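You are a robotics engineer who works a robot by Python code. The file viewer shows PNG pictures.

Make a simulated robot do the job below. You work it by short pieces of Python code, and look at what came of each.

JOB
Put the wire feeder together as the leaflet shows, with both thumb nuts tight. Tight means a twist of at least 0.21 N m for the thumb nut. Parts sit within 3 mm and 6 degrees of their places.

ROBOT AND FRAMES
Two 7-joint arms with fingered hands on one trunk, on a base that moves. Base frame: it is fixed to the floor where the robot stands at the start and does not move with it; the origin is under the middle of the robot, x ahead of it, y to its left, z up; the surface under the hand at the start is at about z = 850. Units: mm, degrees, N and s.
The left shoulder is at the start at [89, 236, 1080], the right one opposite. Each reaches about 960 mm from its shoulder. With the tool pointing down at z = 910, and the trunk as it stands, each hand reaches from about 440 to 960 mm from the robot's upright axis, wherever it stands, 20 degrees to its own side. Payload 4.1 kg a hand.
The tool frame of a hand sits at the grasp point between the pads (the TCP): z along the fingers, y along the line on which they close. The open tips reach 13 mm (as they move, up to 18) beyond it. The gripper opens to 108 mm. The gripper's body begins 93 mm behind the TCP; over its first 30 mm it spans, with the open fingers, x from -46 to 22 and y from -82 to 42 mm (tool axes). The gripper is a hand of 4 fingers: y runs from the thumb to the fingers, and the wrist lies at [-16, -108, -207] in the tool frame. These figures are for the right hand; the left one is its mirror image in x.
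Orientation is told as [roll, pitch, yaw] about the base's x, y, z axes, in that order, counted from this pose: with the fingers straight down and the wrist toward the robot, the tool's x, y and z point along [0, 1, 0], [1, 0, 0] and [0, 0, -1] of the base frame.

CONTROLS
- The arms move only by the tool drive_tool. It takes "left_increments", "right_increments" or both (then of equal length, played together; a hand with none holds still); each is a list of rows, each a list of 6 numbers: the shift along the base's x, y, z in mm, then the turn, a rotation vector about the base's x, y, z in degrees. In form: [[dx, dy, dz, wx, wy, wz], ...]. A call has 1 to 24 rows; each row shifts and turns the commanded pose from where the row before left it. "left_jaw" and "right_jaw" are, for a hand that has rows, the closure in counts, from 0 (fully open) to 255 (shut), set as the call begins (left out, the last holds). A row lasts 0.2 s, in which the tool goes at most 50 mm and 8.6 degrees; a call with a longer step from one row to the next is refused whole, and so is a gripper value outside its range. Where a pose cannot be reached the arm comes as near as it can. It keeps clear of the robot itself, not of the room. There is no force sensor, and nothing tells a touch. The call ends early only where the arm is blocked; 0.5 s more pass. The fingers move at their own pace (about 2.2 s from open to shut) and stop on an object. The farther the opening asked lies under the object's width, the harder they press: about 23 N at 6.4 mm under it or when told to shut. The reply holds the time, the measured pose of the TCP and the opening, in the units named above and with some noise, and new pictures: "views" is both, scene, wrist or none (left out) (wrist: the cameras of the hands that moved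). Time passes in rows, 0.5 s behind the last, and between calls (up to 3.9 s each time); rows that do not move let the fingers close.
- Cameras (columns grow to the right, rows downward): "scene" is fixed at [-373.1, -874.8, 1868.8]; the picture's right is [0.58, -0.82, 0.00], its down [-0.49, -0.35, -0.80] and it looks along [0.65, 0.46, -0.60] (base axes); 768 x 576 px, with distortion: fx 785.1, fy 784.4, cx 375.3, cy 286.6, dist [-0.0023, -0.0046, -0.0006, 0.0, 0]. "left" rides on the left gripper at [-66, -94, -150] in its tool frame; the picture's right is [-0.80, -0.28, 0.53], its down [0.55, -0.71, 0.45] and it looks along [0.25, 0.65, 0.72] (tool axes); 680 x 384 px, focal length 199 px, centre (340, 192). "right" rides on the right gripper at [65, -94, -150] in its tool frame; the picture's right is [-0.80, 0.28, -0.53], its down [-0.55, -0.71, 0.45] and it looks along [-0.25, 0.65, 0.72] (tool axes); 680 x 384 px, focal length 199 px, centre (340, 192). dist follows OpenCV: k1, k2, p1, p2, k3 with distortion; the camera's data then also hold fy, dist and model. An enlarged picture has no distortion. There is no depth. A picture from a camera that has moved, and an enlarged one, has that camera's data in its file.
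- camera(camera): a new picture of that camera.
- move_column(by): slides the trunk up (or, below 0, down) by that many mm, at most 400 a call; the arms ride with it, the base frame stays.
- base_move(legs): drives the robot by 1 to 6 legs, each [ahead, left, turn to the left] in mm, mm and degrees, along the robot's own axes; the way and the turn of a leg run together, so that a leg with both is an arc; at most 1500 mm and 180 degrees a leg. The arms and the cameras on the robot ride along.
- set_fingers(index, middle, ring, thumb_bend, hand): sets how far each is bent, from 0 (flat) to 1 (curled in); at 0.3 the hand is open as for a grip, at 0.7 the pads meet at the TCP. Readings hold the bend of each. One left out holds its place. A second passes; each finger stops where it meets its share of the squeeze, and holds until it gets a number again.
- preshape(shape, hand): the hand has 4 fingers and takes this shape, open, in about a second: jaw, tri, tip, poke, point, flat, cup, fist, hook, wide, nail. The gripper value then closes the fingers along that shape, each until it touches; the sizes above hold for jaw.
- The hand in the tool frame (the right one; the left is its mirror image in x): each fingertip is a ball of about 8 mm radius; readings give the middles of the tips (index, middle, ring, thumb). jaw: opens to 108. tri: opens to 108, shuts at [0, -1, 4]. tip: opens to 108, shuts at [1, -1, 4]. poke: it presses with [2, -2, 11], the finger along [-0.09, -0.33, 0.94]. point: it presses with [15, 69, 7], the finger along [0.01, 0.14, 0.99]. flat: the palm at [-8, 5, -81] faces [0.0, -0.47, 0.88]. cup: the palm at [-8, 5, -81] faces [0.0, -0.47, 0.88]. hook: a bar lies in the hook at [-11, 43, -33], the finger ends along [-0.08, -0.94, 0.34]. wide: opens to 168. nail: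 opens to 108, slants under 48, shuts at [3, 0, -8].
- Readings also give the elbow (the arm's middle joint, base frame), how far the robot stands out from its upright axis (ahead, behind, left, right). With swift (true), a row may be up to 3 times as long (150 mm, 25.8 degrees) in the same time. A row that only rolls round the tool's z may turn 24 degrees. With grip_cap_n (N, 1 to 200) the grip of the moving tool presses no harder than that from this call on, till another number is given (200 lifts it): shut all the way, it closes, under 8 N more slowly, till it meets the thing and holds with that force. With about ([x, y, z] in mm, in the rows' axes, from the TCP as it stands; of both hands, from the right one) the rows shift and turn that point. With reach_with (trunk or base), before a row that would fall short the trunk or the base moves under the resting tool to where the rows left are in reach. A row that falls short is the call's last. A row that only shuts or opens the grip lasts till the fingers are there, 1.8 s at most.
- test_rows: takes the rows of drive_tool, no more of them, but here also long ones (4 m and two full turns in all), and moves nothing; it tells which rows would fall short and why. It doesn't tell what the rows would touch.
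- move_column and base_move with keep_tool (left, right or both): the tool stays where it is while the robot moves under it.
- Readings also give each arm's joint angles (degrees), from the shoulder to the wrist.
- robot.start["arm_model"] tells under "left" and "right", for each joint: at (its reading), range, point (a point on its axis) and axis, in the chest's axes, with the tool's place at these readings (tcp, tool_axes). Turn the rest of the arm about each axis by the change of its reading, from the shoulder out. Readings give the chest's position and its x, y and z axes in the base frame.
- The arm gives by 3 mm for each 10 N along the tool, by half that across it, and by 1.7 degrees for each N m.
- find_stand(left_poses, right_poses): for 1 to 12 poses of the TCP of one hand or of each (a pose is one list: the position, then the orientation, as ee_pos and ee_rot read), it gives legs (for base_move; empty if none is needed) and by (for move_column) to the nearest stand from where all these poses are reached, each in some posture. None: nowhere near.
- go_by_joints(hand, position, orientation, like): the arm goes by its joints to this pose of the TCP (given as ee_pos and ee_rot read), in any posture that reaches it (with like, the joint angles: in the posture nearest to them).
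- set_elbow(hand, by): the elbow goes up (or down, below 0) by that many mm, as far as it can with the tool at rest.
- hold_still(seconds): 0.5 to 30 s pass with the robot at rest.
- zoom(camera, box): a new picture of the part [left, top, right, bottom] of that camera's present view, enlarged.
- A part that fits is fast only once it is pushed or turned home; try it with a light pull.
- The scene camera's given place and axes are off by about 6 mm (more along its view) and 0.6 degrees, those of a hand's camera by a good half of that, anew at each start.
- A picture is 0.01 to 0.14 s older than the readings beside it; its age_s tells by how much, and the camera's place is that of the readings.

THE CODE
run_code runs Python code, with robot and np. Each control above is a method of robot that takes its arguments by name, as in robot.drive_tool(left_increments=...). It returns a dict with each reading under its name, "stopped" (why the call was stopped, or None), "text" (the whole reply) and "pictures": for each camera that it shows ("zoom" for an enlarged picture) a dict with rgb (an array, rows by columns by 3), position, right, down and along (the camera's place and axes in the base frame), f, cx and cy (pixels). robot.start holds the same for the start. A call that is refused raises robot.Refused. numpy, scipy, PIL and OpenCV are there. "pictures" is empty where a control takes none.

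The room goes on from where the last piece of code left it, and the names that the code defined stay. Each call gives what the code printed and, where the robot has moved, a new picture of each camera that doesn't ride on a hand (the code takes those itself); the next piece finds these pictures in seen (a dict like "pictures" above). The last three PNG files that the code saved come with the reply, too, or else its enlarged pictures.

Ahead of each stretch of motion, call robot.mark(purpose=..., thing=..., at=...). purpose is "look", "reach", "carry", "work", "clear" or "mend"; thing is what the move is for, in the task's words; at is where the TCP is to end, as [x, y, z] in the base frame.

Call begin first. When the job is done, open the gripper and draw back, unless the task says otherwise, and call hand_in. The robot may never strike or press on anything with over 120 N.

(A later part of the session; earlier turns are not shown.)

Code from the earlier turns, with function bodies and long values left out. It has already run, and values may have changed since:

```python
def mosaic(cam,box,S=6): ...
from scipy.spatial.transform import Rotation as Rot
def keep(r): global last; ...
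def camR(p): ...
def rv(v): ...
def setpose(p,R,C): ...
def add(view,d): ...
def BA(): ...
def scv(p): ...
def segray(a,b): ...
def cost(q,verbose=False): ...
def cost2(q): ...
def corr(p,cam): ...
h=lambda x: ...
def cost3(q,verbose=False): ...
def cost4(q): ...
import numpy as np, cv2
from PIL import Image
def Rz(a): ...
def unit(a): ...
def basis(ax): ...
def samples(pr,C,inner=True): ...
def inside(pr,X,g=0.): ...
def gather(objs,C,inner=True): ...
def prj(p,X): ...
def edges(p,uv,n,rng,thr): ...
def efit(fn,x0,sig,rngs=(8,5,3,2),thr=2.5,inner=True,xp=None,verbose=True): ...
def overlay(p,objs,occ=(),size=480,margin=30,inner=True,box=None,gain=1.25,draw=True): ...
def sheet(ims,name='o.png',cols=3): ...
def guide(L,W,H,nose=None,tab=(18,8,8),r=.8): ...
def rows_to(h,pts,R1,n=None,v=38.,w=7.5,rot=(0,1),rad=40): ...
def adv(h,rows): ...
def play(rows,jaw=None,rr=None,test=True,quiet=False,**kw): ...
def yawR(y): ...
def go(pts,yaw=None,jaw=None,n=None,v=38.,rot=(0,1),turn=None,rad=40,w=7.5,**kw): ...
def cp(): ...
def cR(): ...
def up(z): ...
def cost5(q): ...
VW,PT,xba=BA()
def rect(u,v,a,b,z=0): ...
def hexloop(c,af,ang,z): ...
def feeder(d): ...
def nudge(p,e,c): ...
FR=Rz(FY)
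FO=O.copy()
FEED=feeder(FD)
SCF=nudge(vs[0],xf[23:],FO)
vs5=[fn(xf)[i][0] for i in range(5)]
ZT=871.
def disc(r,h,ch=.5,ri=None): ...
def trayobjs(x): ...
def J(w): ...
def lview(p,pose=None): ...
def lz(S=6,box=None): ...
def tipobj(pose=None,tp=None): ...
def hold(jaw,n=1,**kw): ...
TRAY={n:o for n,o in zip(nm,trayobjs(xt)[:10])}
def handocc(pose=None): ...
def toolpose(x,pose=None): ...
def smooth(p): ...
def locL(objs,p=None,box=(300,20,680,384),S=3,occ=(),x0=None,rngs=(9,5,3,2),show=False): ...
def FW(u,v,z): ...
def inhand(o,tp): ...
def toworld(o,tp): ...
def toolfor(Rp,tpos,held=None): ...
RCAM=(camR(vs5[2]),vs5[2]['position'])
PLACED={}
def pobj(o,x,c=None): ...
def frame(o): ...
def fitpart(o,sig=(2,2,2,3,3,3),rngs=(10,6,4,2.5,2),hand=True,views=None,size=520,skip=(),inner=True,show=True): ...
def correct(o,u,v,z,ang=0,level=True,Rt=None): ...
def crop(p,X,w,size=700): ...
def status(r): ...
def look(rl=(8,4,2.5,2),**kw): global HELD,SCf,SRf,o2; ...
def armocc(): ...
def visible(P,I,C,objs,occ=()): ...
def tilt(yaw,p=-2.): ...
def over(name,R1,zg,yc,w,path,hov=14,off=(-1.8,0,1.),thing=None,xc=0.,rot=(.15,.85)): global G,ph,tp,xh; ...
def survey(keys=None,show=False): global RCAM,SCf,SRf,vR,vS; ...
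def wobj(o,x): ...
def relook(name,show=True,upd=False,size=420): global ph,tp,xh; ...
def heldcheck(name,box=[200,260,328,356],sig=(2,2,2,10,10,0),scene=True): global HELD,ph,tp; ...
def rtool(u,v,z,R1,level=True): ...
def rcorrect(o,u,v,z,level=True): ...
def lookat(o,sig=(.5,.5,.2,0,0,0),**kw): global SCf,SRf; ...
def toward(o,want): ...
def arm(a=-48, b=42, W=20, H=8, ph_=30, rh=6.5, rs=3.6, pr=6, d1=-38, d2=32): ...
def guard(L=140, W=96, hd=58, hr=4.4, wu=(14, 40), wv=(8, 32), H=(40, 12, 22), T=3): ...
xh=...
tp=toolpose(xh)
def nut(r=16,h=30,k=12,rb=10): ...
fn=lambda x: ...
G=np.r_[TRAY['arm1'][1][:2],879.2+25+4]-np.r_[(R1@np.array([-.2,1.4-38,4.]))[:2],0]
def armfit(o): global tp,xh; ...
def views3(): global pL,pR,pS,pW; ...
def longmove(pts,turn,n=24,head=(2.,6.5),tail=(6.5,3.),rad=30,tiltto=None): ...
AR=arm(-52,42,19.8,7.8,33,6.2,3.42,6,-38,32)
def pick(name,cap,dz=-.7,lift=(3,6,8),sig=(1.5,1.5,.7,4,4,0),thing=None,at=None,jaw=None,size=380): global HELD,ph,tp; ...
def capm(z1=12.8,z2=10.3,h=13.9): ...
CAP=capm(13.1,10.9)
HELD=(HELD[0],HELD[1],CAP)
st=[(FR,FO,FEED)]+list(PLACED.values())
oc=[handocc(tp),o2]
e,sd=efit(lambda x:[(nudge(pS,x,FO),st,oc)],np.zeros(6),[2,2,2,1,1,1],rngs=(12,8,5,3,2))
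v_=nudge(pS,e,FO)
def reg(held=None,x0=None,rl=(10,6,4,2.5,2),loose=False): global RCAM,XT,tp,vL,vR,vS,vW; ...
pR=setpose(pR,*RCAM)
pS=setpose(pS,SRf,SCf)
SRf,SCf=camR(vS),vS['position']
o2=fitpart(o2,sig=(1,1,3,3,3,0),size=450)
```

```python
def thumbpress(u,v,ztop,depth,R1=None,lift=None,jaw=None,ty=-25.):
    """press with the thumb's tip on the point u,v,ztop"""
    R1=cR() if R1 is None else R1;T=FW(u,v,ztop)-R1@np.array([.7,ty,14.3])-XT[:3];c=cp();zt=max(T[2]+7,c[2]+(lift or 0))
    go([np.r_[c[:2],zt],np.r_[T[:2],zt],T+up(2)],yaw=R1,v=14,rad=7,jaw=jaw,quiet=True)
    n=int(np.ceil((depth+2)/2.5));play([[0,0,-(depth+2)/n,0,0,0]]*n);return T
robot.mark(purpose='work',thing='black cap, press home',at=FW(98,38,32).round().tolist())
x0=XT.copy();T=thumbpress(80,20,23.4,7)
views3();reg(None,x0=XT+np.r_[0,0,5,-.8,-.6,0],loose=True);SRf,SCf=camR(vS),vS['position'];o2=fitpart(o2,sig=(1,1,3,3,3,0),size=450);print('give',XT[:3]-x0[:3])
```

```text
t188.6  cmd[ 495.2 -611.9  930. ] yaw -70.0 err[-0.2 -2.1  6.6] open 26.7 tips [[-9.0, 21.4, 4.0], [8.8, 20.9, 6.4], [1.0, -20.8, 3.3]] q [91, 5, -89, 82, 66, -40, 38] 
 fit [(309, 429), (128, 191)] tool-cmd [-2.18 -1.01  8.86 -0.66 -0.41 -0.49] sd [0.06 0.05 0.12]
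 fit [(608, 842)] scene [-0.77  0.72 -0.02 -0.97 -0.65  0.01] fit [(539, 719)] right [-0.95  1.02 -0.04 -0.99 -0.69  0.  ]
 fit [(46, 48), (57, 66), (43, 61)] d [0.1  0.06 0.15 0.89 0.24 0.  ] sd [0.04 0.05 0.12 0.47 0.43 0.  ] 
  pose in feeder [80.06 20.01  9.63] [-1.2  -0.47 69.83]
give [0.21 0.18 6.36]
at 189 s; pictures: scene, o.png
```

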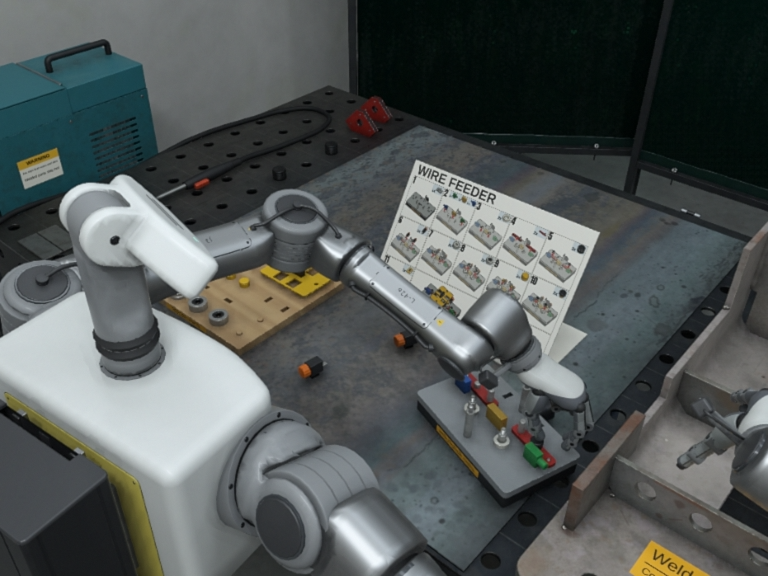

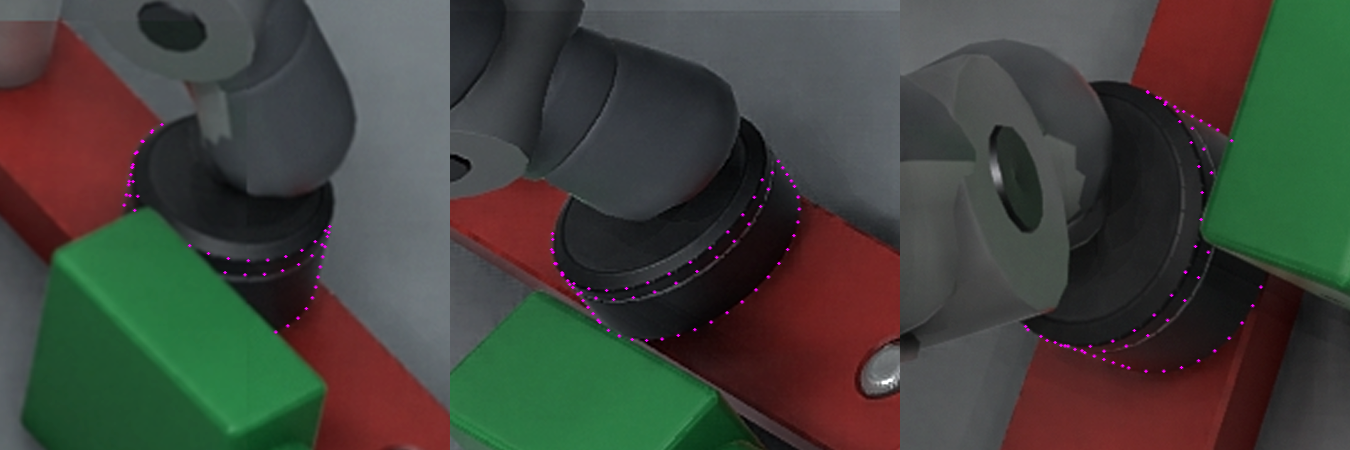

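```python
play([[0,0,-2.5,0,0,0]]*2)
views3();reg(None,x0=XT+np.r_[0,0,4,0,0,0],loose=True);SRf,SCf=camR(vS),vS['position'];o2=fitpart(o2,sig=(1,1,3,3,3,0),size=450);print('give',XT[:3]-x0[:3])
```

```text
t189.2  cmd[ 495.2 -611.9  925. ] yaw -70.0 err[-0.4 -1.8 11.5] open 26.6 tips [[-9.0, 21.4, 4.0], [8.8, 20.9, 6.4], [0.6, -19.3, 3.3]] q [91, 5, -89, 82, 66, -40, 37] 
 fit [(312, 434), (127, 193)] tool-cmd [-2.28 -0.67 13.66 -0.48 -0.42 -0.48] sd [0.06 0.05 0.11]
 fit [(591, 822)] scene [ 0.01 -0.01 -0.01 -0.01 -0.02 -0.01] fit [(517, 686)] right [-0.4   0.5   0.25 -0.03 -0.04  0.  ]
 fit [(43, 46), (57, 63), (45, 62)] d [ 0.03 -0.01 -0.01  0.05  0.1   0.  ] sd [0.04 0.05 0.12 0.47 0.43 0.  ] 
  pose in feeder [80.08 20.01  9.62] [-1.15 -0.37 69.83]
give [ 0.11  0.52 11.16]
at 189 s; pictures: scene, o.png
```

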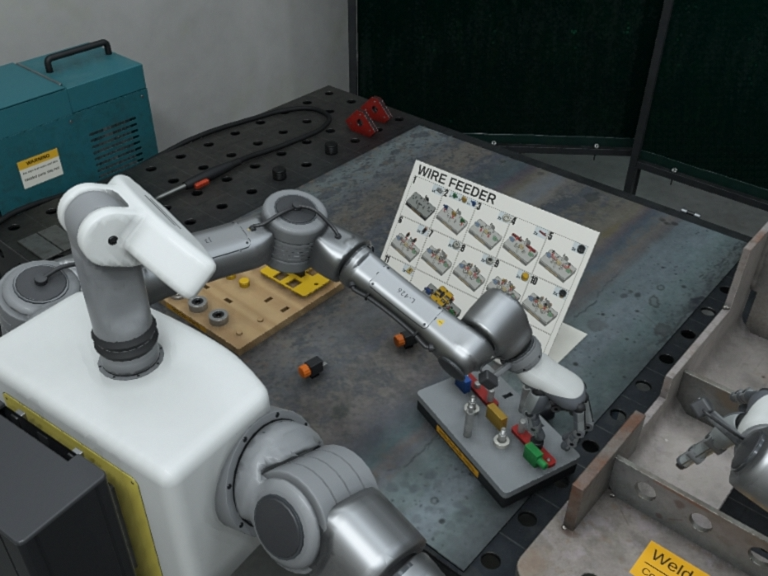

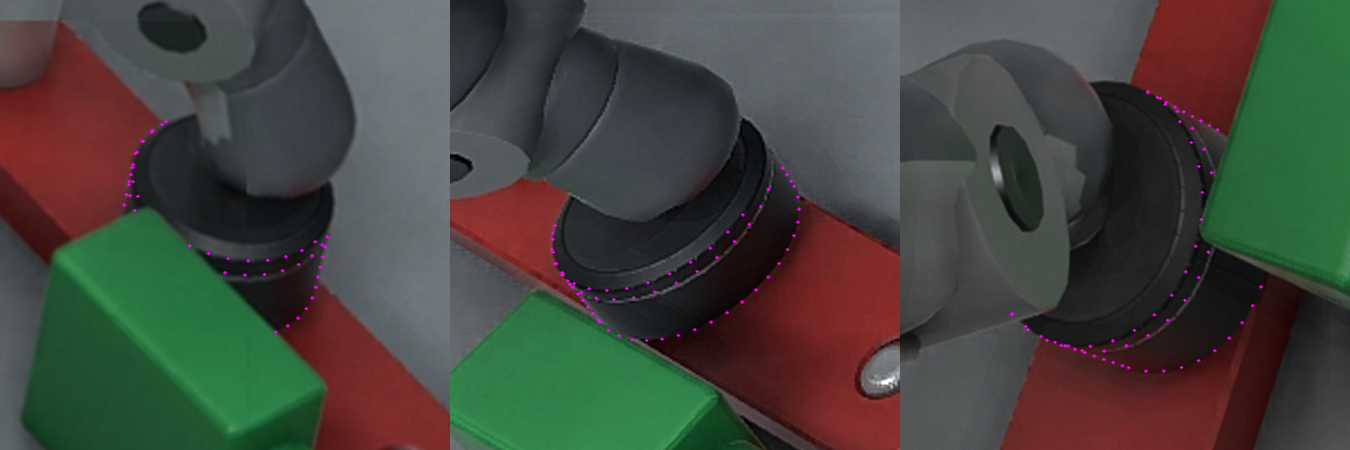

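```python
PLACED['bcR']=o2
c=cp();robot.mark(purpose='clear',thing='black cap',at=(c+up(75)).round().tolist())
play([[0,0,6,0,0,0],[0,0,8,0,0,0]],quiet=True);c=cp()
over('bc1',tilt(0,-1.5),ZT+15.2,0.5,31,[c+up(65),np.r_[FW(-130,10,0)[:2],1000]],thing='second black cap',hov=16,off=np.array([-1.2,.8,.5]),rot=(.1,.85))
def survey(keys=None,show=False):
    global vS,vR,RCAM,SRf,SCf
    pS=setpose(smooth(mosaic('scene',[412,335,590,505])),SRf,SCf);pR=setpose(smooth(mosaic('right',[20,222,245,384])),*RCAM)
    st=[(FR,FO,FEED)];oc=list(PLACED.values())
    e,sd=efit(lambda x:[(nudge(pS,x,FO),st,oc)],np.zeros(6),[1,1,.3,.5,.5,.5],rngs=(12,8,5,3,2));vS=nudge(pS,e,FO);SRf,SCf=camR(vS),vS['position'];print(e,end='')
    e,sd=efit(lambda x:[(nudge(pR,x,FO),st,oc)],np.zeros(6),[2,2,1,.5,.5,.5],rngs=(12,7,4,3,2));vR=nudge(pR,e,FO);RCAM=(camR(vR),vR['position']);print(e)
    Rr=SRf@camR(SCF).T;print('feeder moved',-(SCf-FO-Rr@(SCF['position']-FO)),-np.degrees(Rot.from_matrix(Rr).as_rotvec()))
    for k in (keys if keys is not None else list(PLACED)):
        o=PLACED[k];oc=st+[v for kk,v in PLACED.items() if kk!=k];rnd=o[2][0][0]=='cyl' and not k.startswith('arm')
        x,sd=efit(lambda x:[(v,[pobj(o,x)],oc) for v in(vS,vR)],np.zeros(6),[1,1,1,1,1,0 if rnd else 1.5],rngs=(6,4,2.5,2));PLACED[k]=pobj(o,x);print(k,*frame(PLACED[k]))
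    if show: sheet([overlay(v,list(PLACED.values()),st,size=760,margin=20,draw=show!='raw') for v in(vS,vR)],'sv.png')
survey(['bcR','armL','armR'])
```

```text
t195.5  cmd[632.5 168.6 901.7] yaw 0.0 err[-2.2 -1.  -0.4] open 31.0 tips [[-9.1, 22.1, 3.9], [8.7, 22.5, 4.0], [1.1, -23.5, 3.5]] q [64, 80, -89, 98, 50, -31, 61] 
 fit [(540, 644), (132, 160)] tool-cmd [-1.55  1.   -0.73 -0.02 -0.17 -0.71 -0.05 -0.02] [0.04 0.04 0.1 ]
 fit [(284, 329)] [ 0.77 -0.7  -0.02  0.98  0.65  0.03] fit [(154, 323)] [-0.56 -2.79  2.01 -0.09  0.39 -0.43]
feeder moved [ 1.    0.22 -0.2 ] [-0.01 -0.02  0.14]
 fit [(74, 81), (86, 99)] bcR [81.22 18.75 11.51] [-0.76 -0.89 69.82]
 fit [(80, 100), (89, 130)] armL [-79.18  19.81   0.51] [  0.81  -0.21 178.68]
 fit [(75, 98), (76, 106)] armR [81.48 19.23  1.84] [ 0.69 -0.63  0.17]
at 196 s; pictures: scene, o.png
```

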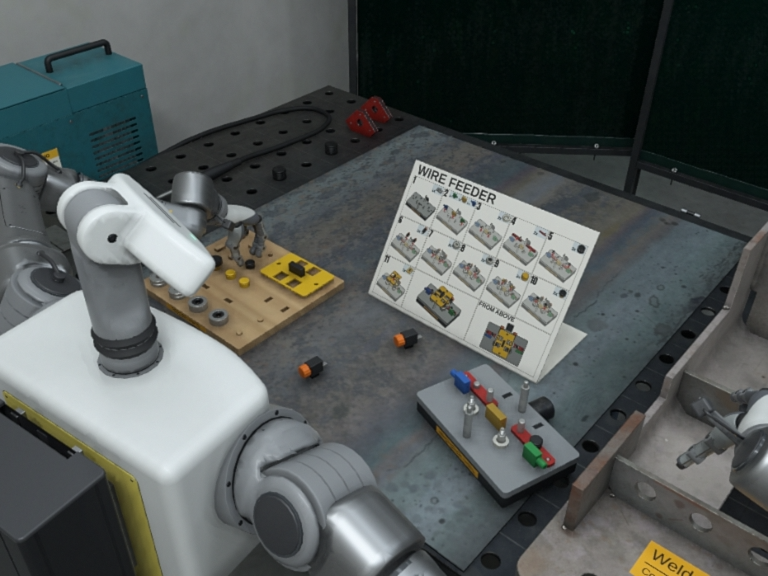

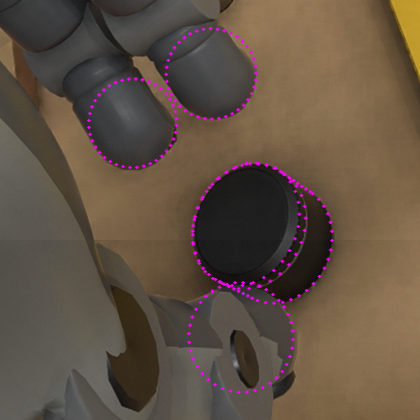

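```python
def rinit(vS_):
    Rr=camR(vS_)@camR(SCF).T;return (Rr@camR(vs5[2]),vS_['position']+Rr@(vs5[2]['position']-SCF['position']))
def regR(p,st,oc):
    global RCAM
    p=setpose(p,*rinit(vS));e,sd=efit(lambda x:[(nudge(p,x,FO),st,oc)],np.zeros(6),[2,2,1,.15,.15,.2],rngs=(12,7,4,3,2));v=nudge(p,e,FO);RCAM=(camR(v),v['position']);print('right',e);return v
def regS(p,st,oc,loose):
    global SRf,SCf
    e,sd=efit(lambda x:[(nudge(p,x,FO),st,oc)],np.zeros(6),[1,1,.4,.5,.5,.5] if loose else [.5,.5,.03,.02,.02,.2],rngs=(12,8,5,3,2) if loose else (4,3,2));v=nudge(p,e,FO);SRf,SCf=camR(v),v['position'];print('scene',e,end='');return v
def reg(held=None,x0=None,rl=(10,6,4,2.5,2),loose=False):
    global vS,vR,vL,vW,tp,XT
    st=[(FR,FO,FEED)]+list(PLACED.values())
    def oc(t_): return [handocc(t_)]+([toworld(held,t_)] if held else [])
    XT,sd=efit(lambda x:[(lview(p,toolpose(x)),st,oc(toolpose(x))) for p in(pW,pL)],np.zeros(6) if x0 is None else x0,[3,3,3,.4,.4,.4],rngs=rl,xp=np.zeros(6));tp=toolpose(XT);vL=lview(pL,tp);vW=lview(pW,tp);print('tool-cmd',XT,'sd',sd[:3])
    vS=regS(pS,st,oc(tp),loose);vR=regR(pR,st,oc(tp))
def survey(keys=None,show=False):
    global vS,vR
    pS=setpose(smooth(mosaic('scene',[412,335,590,505])),SRf,SCf);pR=smooth(mosaic('right',[20,222,245,384]))
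    st=[(FR,FO,FEED)];oc=list(PLACED.values());vS=regS(pS,st,oc,True);vR=regR(pR,st,oc)
    Rr=SRf@camR(SCF).T;print('feeder moved',-(SCf-FO-Rr@(SCF['position']-FO)),-np.degrees(Rot.from_matrix(Rr).as_rotvec()))
    for k in (keys if keys is not None else list(PLACED)):
        o=PLACED[k];oc=st+[v for kk,v in PLACED.items() if kk!=k];rnd=o[2][0][0]=='cyl' and not k.startswith('arm')
        x,sd=efit(lambda x:[(v,[pobj(o,x)],oc) for v in(vS,vR)],np.zeros(6),[1,1,1,1,1,0 if rnd else 1.5],rngs=(6,4,2.5,2));PLACED[k]=pobj(o,x);print(k,*frame(PLACED[k]))
    if show: sheet([overlay(v,list(PLACED.values()),st,size=760,margin=20,draw=show!='raw') for v in(vS,vR)],'sv.png')
PLACED['bcR']=(FR,FW(80,20,9.5),CAP);PLACED['armR']=(FR,FW(80,20,0),AR);PLACED['armL']=(FR@Rz(180),FW(-80,20,0),AR)
survey(['bcR','armL','armR'])
```

```text
fit [(284, 334)] scene [ 0.08  0.03 -0.08  0.01  0.01  0.01] fit [(279, 325)] right [ 0.12  0.17 -0.36 -0.03  0.03 -0.01]
feeder moved [ 0.92  0.18 -0.12] [-0.02 -0.03  0.13]
 fit [(75, 78), (103, 105)] bcR [80.02 20.23  9.48] [-0.24 -0.97 -0.  ]
 fit [(90, 101), (111, 130)] armL [-79.73  19.86   0.27] [  0.22   0.16 179.03]
 fit [(71, 98), (91, 114)] armR [80.45 20.23  0.31] [ 0.14 -0.31  0.29]
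at 196 s; pictures: 1835_zoom.png, 1836_zoom.png, 1837_zoom.png
```

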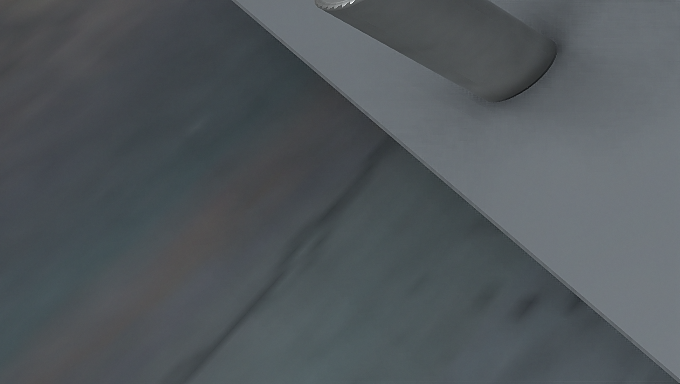

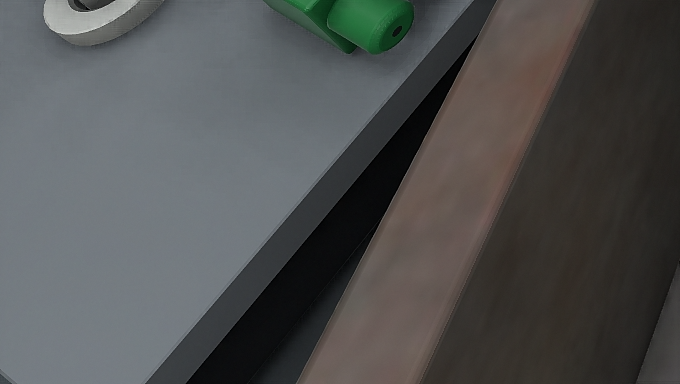

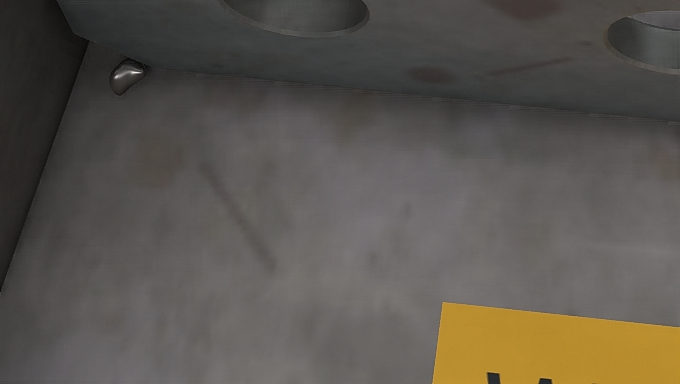

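```python
def pickgo(name,cap,dz=-.7,jaw=None):
    global HELD
    go([G-xh[:3]+up(dz)],n=4,jaw=jaw,quiet=True);hold(255,n=2,grip_cap_n=cap)
    relook(name,show=False,upd=True);HELD=inhand(TRAY[name],tp);print('in hand',HELD[1]);del TRAY[name]
pickgo('bc1',7,dz=-.4)
P1,R1=rtool(-80,20,30,tilt(20,-1.5),level=False);P1-=np.array([-1.5,.8,1.5])
robot.mark(purpose='carry',thing='second black cap',at=(P1-up(20)).round().tolist())
c=cp();play(np.r_[[[0,0,4,0,0,0]],rows_to('left',[c+up(70),np.r_[FW(-150,15,0)[:2],985]-up(4),P1+up(22),P1-up(4)],R1,v=42,rad=35,rot=(.1,.8))])
look(rl=(12,8,4,2.5,2),sig=(2,2,2,3,3,0),size=380)
```

```text
t198.3  cmd[632.8 168.4 886.5] yaw 0.0 err[-1.1 -1.3  0.7] open 14.3 tips [[-9.7, 12.8, 3.7], [10.0, 14.8, 4.4], [0.5, -17.3, 2.0]] q [62, 78, -89, 98, 48, -30, 62] 
 fit [(499, 592), (87, 107)] tool-cmd [-1.69  0.67  0.18 -0.11 -0.14 -0.71 -0.84  0.57] [0.04 0.03 0.1 ]
in hand [ 0.93 -0.55 15.7 ]
t203.8  cmd[ 554.2 -446.1  945.4] yaw 20.0 err[-2.6 -1.3  3. ] open 12.4 tips [[-9.7, 12.8, 3.7], [9.7, 14.5, 4.9], [0.5, -17.3, 2.0]] q [86, 10, -86, 93, 50, -98, 121] 
 fit [(553, 724), (120, 163)] tool-cmd [-2.02 -0.99  4.86 -0.07 -0.01 -0.85] sd [0.05 0.04 0.09]
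 fit [(816, 1009)] scene [-0.  0.  0. -0.  0.  0.] fit [(831, 1007)] right [ 0.09 -0.38 -0.37  0.01  0.01 -0.01]
 fit [(15, 16), (23, 25), (22, 28)] d [ 0.19 -0.16  0.23  1.38 -1.64  0.  ] sd [0.2  0.13 0.24 0.94 0.82 0.  ] 
  pose in feeder [-77.67  20.39  33.6 ] [  1.24  -1.72 134.72]
  in hand [ 0.53 -0.82 15.46]
at 204 s; pictures: scene, o.png
```

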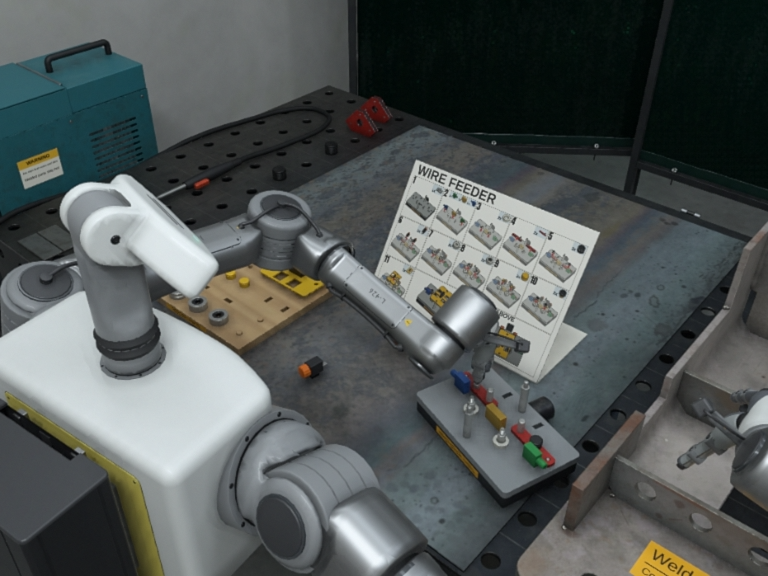

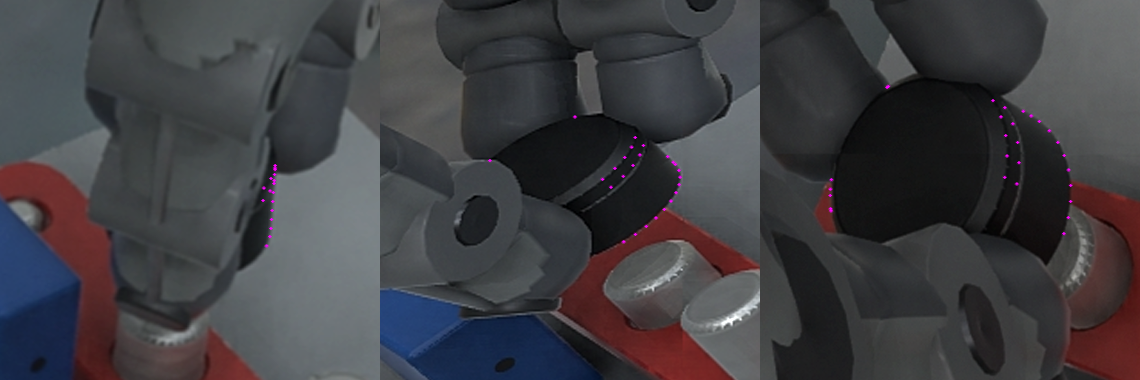

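```python
P1,R1=rcorrect(o2,-80,20,18.5,level=False);c=cp()
go([np.r_[P1[:2],c[2]-4],P1],n=4)
look(sig=(2,2,2,3,3,0),size=300)
```

```text
t205.1  cmd[ 554.9 -443.9  930.3] yaw 20.0 err[ 0.  -1.1  0.4] open 12.4 tips [[-9.7, 12.8, 3.7], [9.7, 14.5, 4.9], [0.5, -17.3, 2.0]] q [86, 10, -88, 92, 50, -96, 122] 
 fit [(427, 655), (101, 139)] tool-cmd [-0.65 -0.5   2.68 -0.14  0.04 -0.91] sd [0.03 0.03 0.09]
 fit [(736, 942)] scene [ 0.01  0.01  0.    0.    0.   -0.  ] fit [(791, 952)] right [ 0.12 -0.44 -0.4   0.    0.01 -0.  ]
 fit [(15, 15), (23, 25), (21, 26)] d [-0.19 -0.06 -0.26 -0.12 -0.3   0.  ] sd [0.21 0.13 0.24 0.91 0.81 0.  ] 
  pose in feeder [-81.14  20.95  16.06] [  1.1   -2.11 134.67]
  in hand [ 0.68 -0.78 15.71]
at 205 s; pictures: scene, o.png
```

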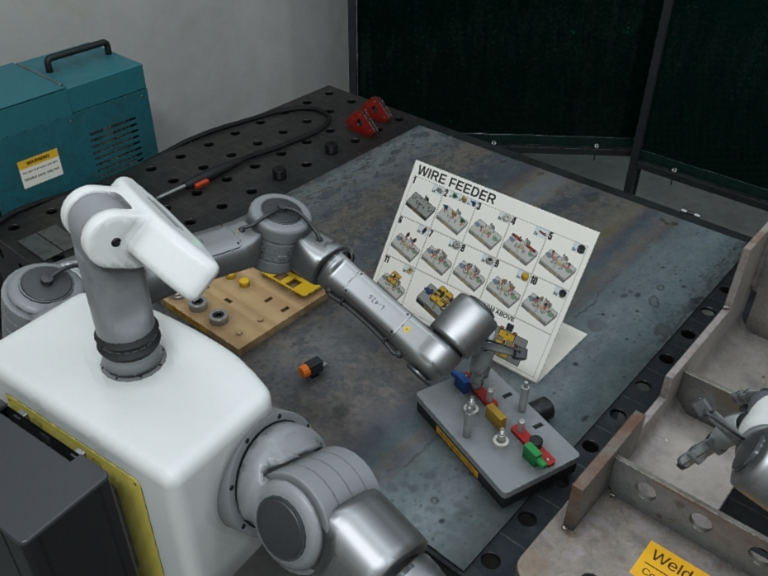

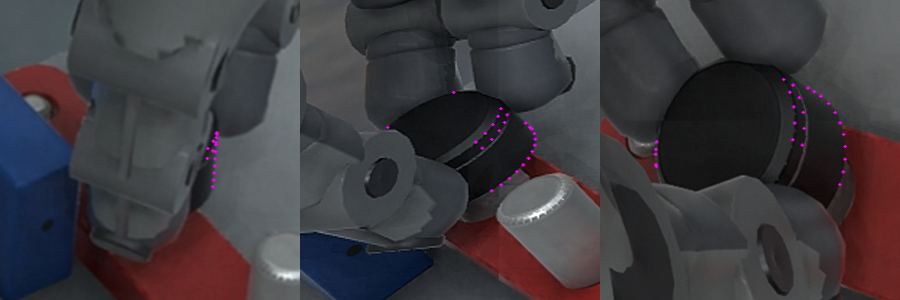

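```python
P1,R1=rcorrect(o2,-80,20,16,level=False);x0=XT.copy()
play(np.r_[rows_to('left',[P1],R1,n=1),[[0,0,-2,0,0,0]]*2],quiet=True)
robot.mark(purpose='work',thing='second black cap, press home',at=(cp()-up(6)).round().tolist())
play([[0,0,-2,0,0,0]]*3,grip_cap_n=12)
look(sig=(1,1,3,3,3,0),size=300);print('give',XT[:3]-x0[:3])
```

```text
t207.3  cmd[ 553.5 -444.5  920.2] yaw 20.0 err[-0.1 -1.4  3.5] open 14.5 tips [[-8.5, 12.6, 4.4], [8.7, 14.2, 4.5], [0.6, -15.7, 2.7]] q [85, 10, -88, 92, 49, -96, 122] 
 fit [(471, 638), (105, 146)] tool-cmd [-0.72 -0.46  4.53 -0.05 -0.13 -0.82] sd [0.03 0.02 0.08]
 fit [(722, 915)] scene [ 0.   -0.01  0.    0.    0.   -0.01] fit [(775, 927)] right [-0.12 -0.37 -0.39  0.   -0.    0.  ]
 fit [(10, 12), (16, 16), (20, 23)] d [ 0.04 -0.19  1.05 -1.6  -0.14  0.  ] sd [0.25 0.15 0.31 0.98 0.9  0.  ] 
  pose in feeder [-79.98  19.49   8.9 ] [ -0.37  -2.08 134.76]
  in hand [ 0.96 -1.14 14.65]
give [-0.07  0.04  1.85]
at 207 s; pictures: scene, o.png
```

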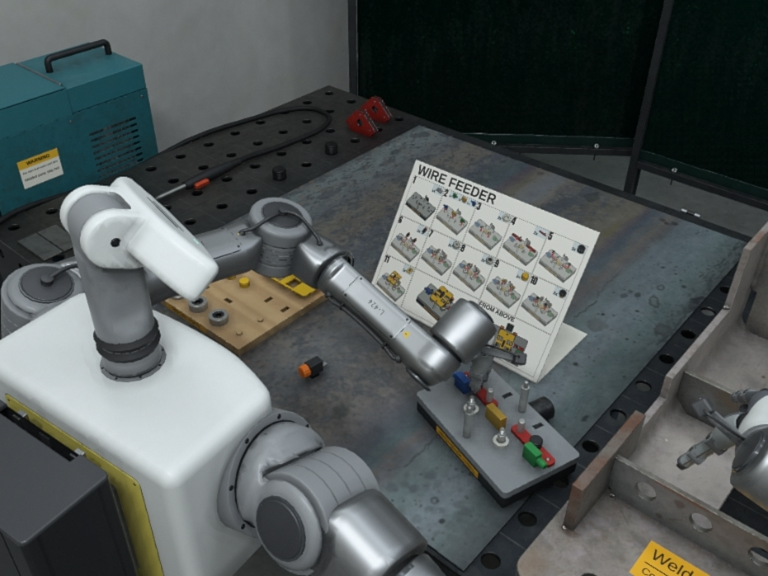

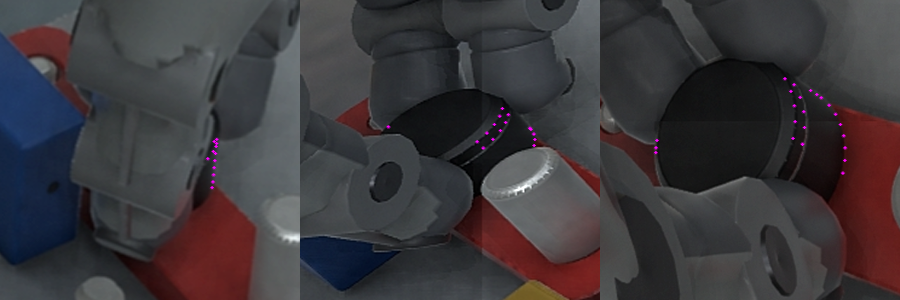

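```python
robot.mark(purpose='work',thing='second black cap, light pull',at=(cp()+up(6)).round().tolist())
oc_=o2;play([[0,0,0,0,0,0],[0,0,2,0,0,0],[0,0,2,0,0,0],[0,0,2,0,0,0]],grip_cap_n=2)
views3();reg(None,x0=x0);o2=fitpart(oc_,sig=(1,1,4,3,3,0),size=300,rngs=(14,10,6,4,2.5,2));print(inhand(o2,tp)[1],XT[:3]-x0[:3])
```

```text
t208.6  cmd[ 553.5 -444.5  926.2] yaw 20.0 err[-0.6 -0.1  1.3] open 12.9 tips [[-9.8, 12.4, 4.4], [9.1, 15.2, 4.5], [-0.1, -17.4, 4.3]] q [85, 10, -88, 93, 49, -96, 122] 
 fit [(479, 668), (111, 160)] tool-cmd [-0.89  0.29  2.8  -0.03  0.02 -0.85] sd [0.03 0.02 0.09]
 fit [(727, 931)] scene [ 0.    0.01  0.    0.    0.   -0.  ] fit [(768, 944)] right [ 0.01 -0.47 -0.27  0.   -0.    0.01]
 fit [(12, 12), (15, 19), (21, 26)] d [-0.23 -0.06  2.92  1.   -1.59  0.  ] sd [0.23 0.14 0.29 0.9  0.78 0.  ] 
  pose in feeder [-79.93  19.61  11.84] [  0.63  -3.68 134.76]
[ 0.06 -1.17 15.99] [-0.24  0.79  0.12]
at 209 s; pictures: scene, o.png
```

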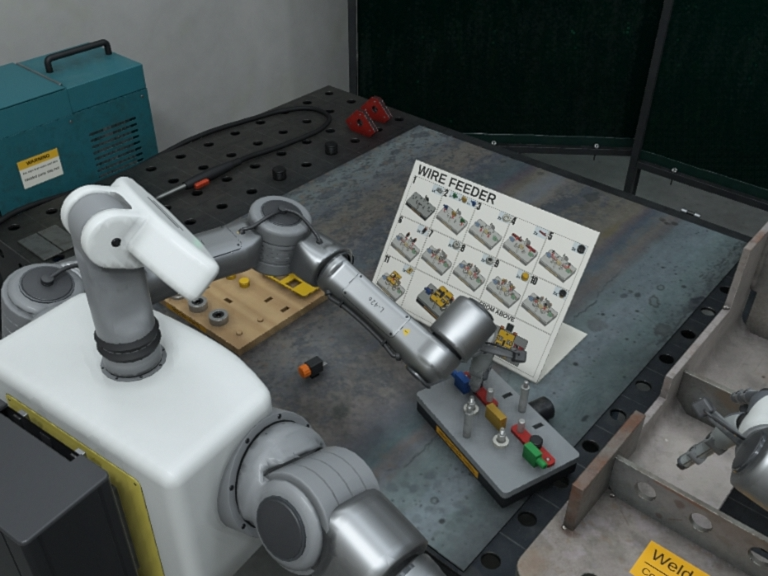

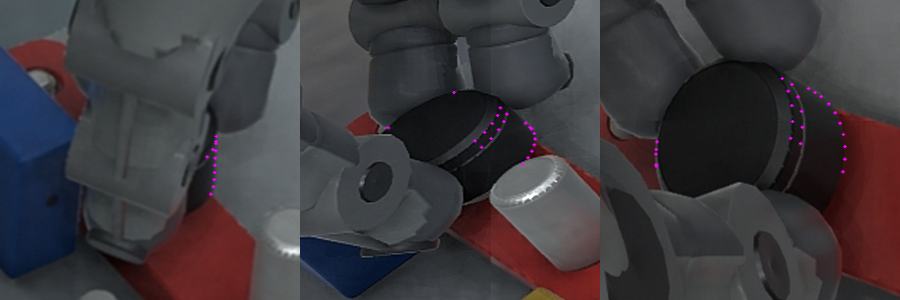

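```python
LBp,LTp,RBp=PT['LB'],PT['LT'],PT['RB'];ex=unit(RBp-LBp);ey=unit(LTp-LBp-((LTp-LBp)@ex)*ex)
def leaf(p,x0,y0,w,h,k):
    xs,ys=np.meshgrid(x0+np.arange(int(w*k))/k,y0+h-np.arange(int(h*k))/k);X=LBp+xs.reshape(-1,1)*ex+ys.reshape(-1,1)*ey
    uv=prj(p,X).astype(np.float32).reshape(xs.shape+(2,));return cv2.remap(p['rgb'],uv[...,0],uv[...,1],cv2.INTER_CUBIC)
b=lview(robot.camera(camera='left')['pictures']['left'],tp);uvs=prj(b,np.array([LBp+a*ex+c_*ey for a in(85,250) for c_ in(0,100)]));print(uvs)
bx=[max(0,uvs[:,0].min()),max(0,uvs[:,1].min()),min(680,uvs[:,0].max()),min(384,uvs[:,1].max())]
mLf=lview(mosaic('left',[int(v) for v in bx]),tp)
Image.fromarray(np.vstack([np.clip(leaf(p,105,5,130,90,9)*1.4,0,255).astype(np.uint8) for p in(mLf,VW['mR'])])).save('o.png')
```

```text
[[255.22 200.61]
 [227.12 160.73]
 [311.42 184.6 ]
 [282.19 132.36]]
at 209 s; pictures: o.png
```

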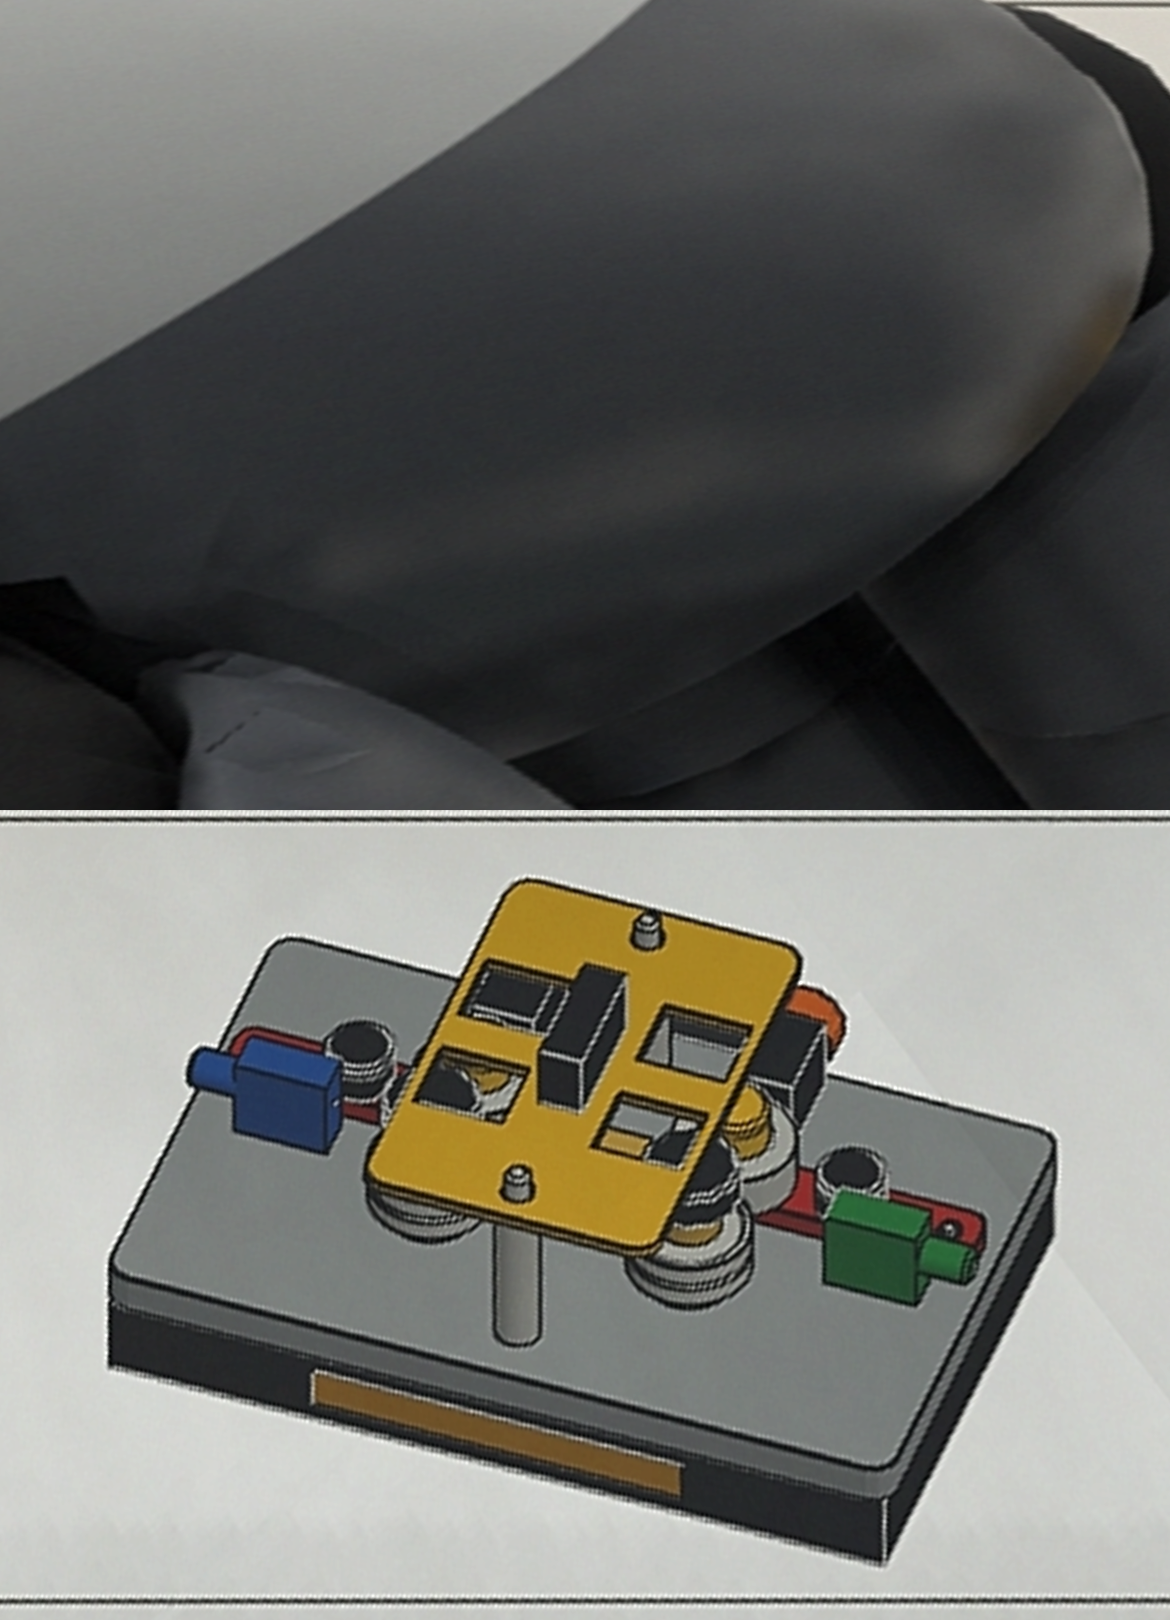

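```python
LF=np.clip(leaf(VW['mR'],105,5,130,90,9)*1.4,0,255).astype(np.uint8)
D=[((-81,-7,28),(326,1085)),((-81,7,28),(341,1058)),((-81,-7,0),(327,1153)),((-111,-7,0),(234,1129)),((-111,-7,28),(234,1062)),((81,-7,28),(823,1213)),((81,7,28),(838,1187)),((111,7,28),(930,1210)),((111,-7,28),(917,1237)),((81,-7,0),(824,1281)),((111,-7,0),(917,1304)),((0,-58,68),(518,1173)),((0,58,68),(648,921)),((0,-58,0),(517,1331)),((112,20,8.25),(949,1229))]
X=np.c_[np.array([d[0] for d in D],float),np.ones(len(D))];U=np.array([d[1] for d in D],float)-[0,810]
Aff=np.linalg.lstsq(X,U,rcond=None)[0];print(Aff.T,(X@Aff-U).round(1).tolist())
def draw(c,w,circs,boxes=(),size=560):
    k=size/w;M=np.array([[k,0,size/2-k*c[0]],[0,k,size/2-k*c[1]]]);im=cv2.warpAffine(LF,M,(size,size),flags=cv2.INTER_CUBIC)
    for (u,v,z,r,col) in circs:
        for a in np.arange(0,6.28,.2):
            q=np.r_[u+r*np.cos(a),v+r*np.sin(a),z,1]@Aff*k+M[:,2];cv2.circle(im,(int(q[0]),int(q[1])),2,col,-1)
    for b in boxes:
        q=np.r_[b,1]@Aff*k+M[:,2];cv2.circle(im,(int(q[0]),int(q[1])),3,(0,255,255),-1)
    return im
pts=[d[0] for d in D]
sheet([draw((350,255),130,[(-80,20,22,8.5,(255,0,255)),(-80,20,23.4,8.5,(0,255,0)),(-80,20,8,11,(255,0,255)),(-80,20,9.5,11,(0,255,0))],pts),draw((865,385),130,[(80,20,22,8.5,(255,0,255)),(80,20,23.4,8.5,(0,255,0))],pts),draw((730,380),260,[(42,20,24,19,(255,0,255)),(42,20,38,9,(255,0,255)),(42,-20,24,19,(255,0,255)),(42,-20,8,19,(255,0,255))],pts)])
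```

```text
[[  3.07   1.12  -0.   582.76]
 [  0.79  -2.18  -2.3  391.21]] [[0.1, 3.0], [0.7, -0.5], [-0.8, -0.7], [0.0, -0.5], [-0.1, 2.2], [0.5, 3.4], [1.2, -1.2], [1.4, -0.4], [-1.3, 3.2], [-0.3, -0.3], [-1.2, 0.5], [-0.5, -1.3], [-0.5, -2.5], [0.8, -3.2], [0.1, -1.6]]
at 209 s; pictures: o.png
```

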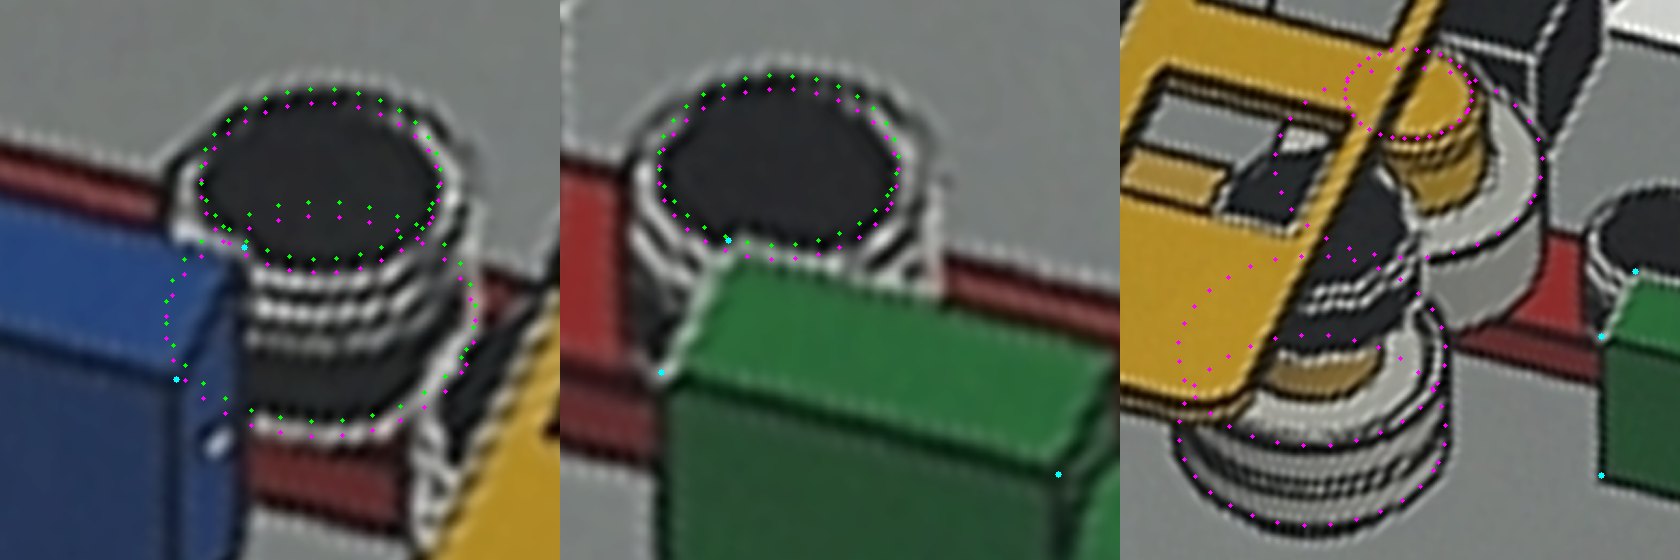

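```python
robot.mark(purpose='work',thing='second black cap, press home',at=FW(-98,38,28).round().tolist())
play([[0,0,-3,0,0,0]],quiet=True);Pg=cp();hold(J(28),n=2,grip_cap_n=200,quiet=True)
T=thumbpress(-80,20,23.4,10)
views3();reg(None,x0=XT+np.r_[0,0,8,0,0,0],loose=True,rl=(16,10,6,4,2.5,2));o2=fitpart((FR,FW(-80,20,9.3),CAP),sig=(1,1,3,3,3,0),size=400);print('give',XT[:3]-x0[:3])
```

```text
t213.5  cmd[ 576.5 -437.   926.7] yaw 20.0 err[-1.3 -0.9  8.8] open 28.3 tips [[-10.3, 21.6, 3.2], [9.3, 21.4, 3.8], [1.0, -21.4, 2.8]] q [86, 11, -87, 89, 50, -93, 118] 
 fit [(389, 543), (73, 114)] tool-cmd [-1.52 -1.12 10.35 -0.56  0.07 -0.88] sd [0.04 0.03 0.09]
 fit [(773, 1028)] scene [-0.11 -0.03  0.11  0.02  0.02  0.02] fit [(843, 1035)] right [-0.73 -0.3  -0.13 -0.02 -0.06 -0.02]
 fit [(68, 78), (64, 69), (52, 68)] d [ 0.25  0.22 -0.93 -2.55  0.59  0.  ] sd [0.09 0.04 0.14 0.37 0.45 0.  ] 
  pose in feeder [-79.86  19.77   8.38] [-2.55  0.59  0.01]
give [-0.87 -0.62  7.67]
at 214 s; pictures: scene, o.png
```

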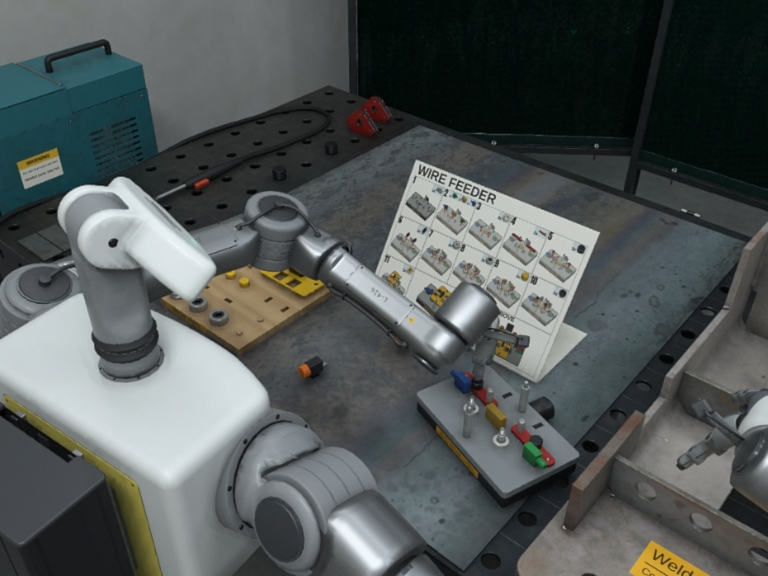

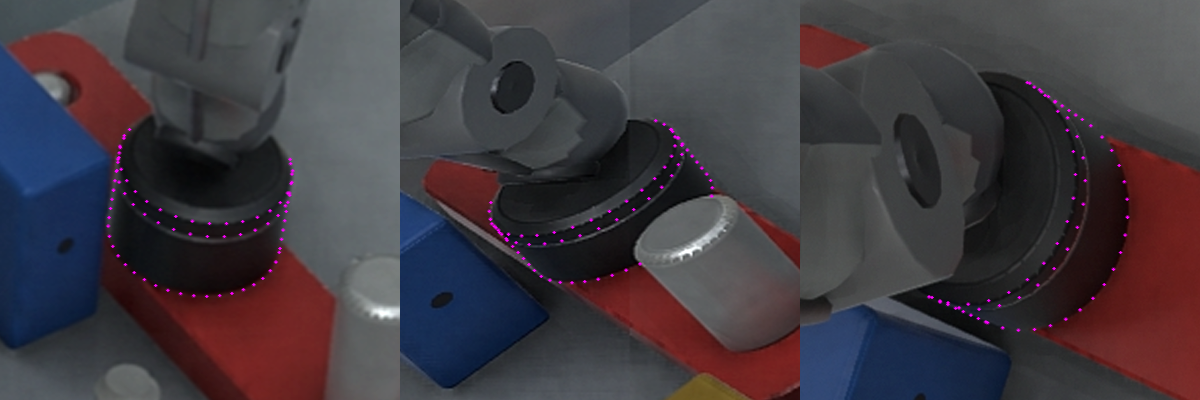

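```python
robot.mark(purpose='work',thing='second black cap, light pull',at=Pg.round().tolist())
c=cp();go([c+up(16),np.r_[Pg[:2],c[2]+16],Pg-up(1)],v=12,rad=7,quiet=True)
views3();reg(None,x0=x0,loose=True,rl=(16,10,6,4,2.5,2));o2=fitpart(o2,sig=(1,1,3,3,3,0),show=False);print(inhand(o2,tp)[1])
hold(255,n=4,grip_cap_n=2);play([[0,0,2,0,0,0]]*2+[[0,0,1,0,0,0]])
views3();reg(None,x0=x0);o3=fitpart(o2,sig=(1,1,4,3,3,0),size=300,rngs=(14,10,6,4,2.5,2));print(inhand(o3,tp)[1],XT[:3]-x0[:3])
```

```text
fit [(512, 704), (129, 204)] tool-cmd [-1.97  0.41  2.59 -0.06  0.02 -0.84] sd [0.03 0.02 0.07]
 fit [(716, 908)] scene [-0.05 -0.02  0.07 -0.01 -0.01 -0.01] fit [(777, 949)] right [ 0.28 -0.34 -0.65 -0.01  0.01 -0.01]
 fit [(28, 30), (47, 52), (62, 80)] d [-0.51 -0.25 -0.21  1.19 -1.25  0.  ] sd [0.15 0.06 0.18 0.53 0.42 0.  ] 
  pose in feeder [-80.15  19.73   8.16] [-1.36 -0.66 -0.03]
[-0.34  0.07 15.48]
t216.9  cmd[ 553.5 -444.5  922.2] yaw 20.0 err[-0.7 -0.8  0.5] open 17.2 tips [[-9.5, 16.0, 4.3], [9.3, 15.2, 4.6], [-0.8, -17.7, 2.8]] q [85, 10, -88, 92, 48, -96, 122] 
t218.0  cmd[ 553.5 -444.5  927.2] yaw 20.0 err[-1.8 -0.5 -0.3] open 17.4 tips [[-9.3, 15.0, 5.0], [9.3, 15.2, 4.6], [-0.2, -16.7, 3.4]] q [85, 10, -88, 92, 49, -96, 122] 
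 fit [(493, 673), (101, 163)] tool-cmd [-1.68 -0.04  2.67 -0.05 -0.03 -0.83] sd [0.03 0.02 0.09]
 fit [(726, 934)] scene [ 0. -0.  0. -0.  0. -0.] fit [(778, 947)] right [ 0.26 -0.36 -0.62 -0.01  0.    0.  ]
 fit [(17, 19), (21, 24), (28, 33)] d [ 0.09 -0.06  0.1  -0.06 -0.4   0.  ] sd [0.2  0.1  0.25 0.87 0.88 0.  ] 
  pose in feeder [-79.98  19.67   8.26] [-1.43 -1.06 -0.04]
[ 0.12 -0.36 20.45] [-1.03  0.46 -0.01]
at 218 s; pictures: scene, o.png
```

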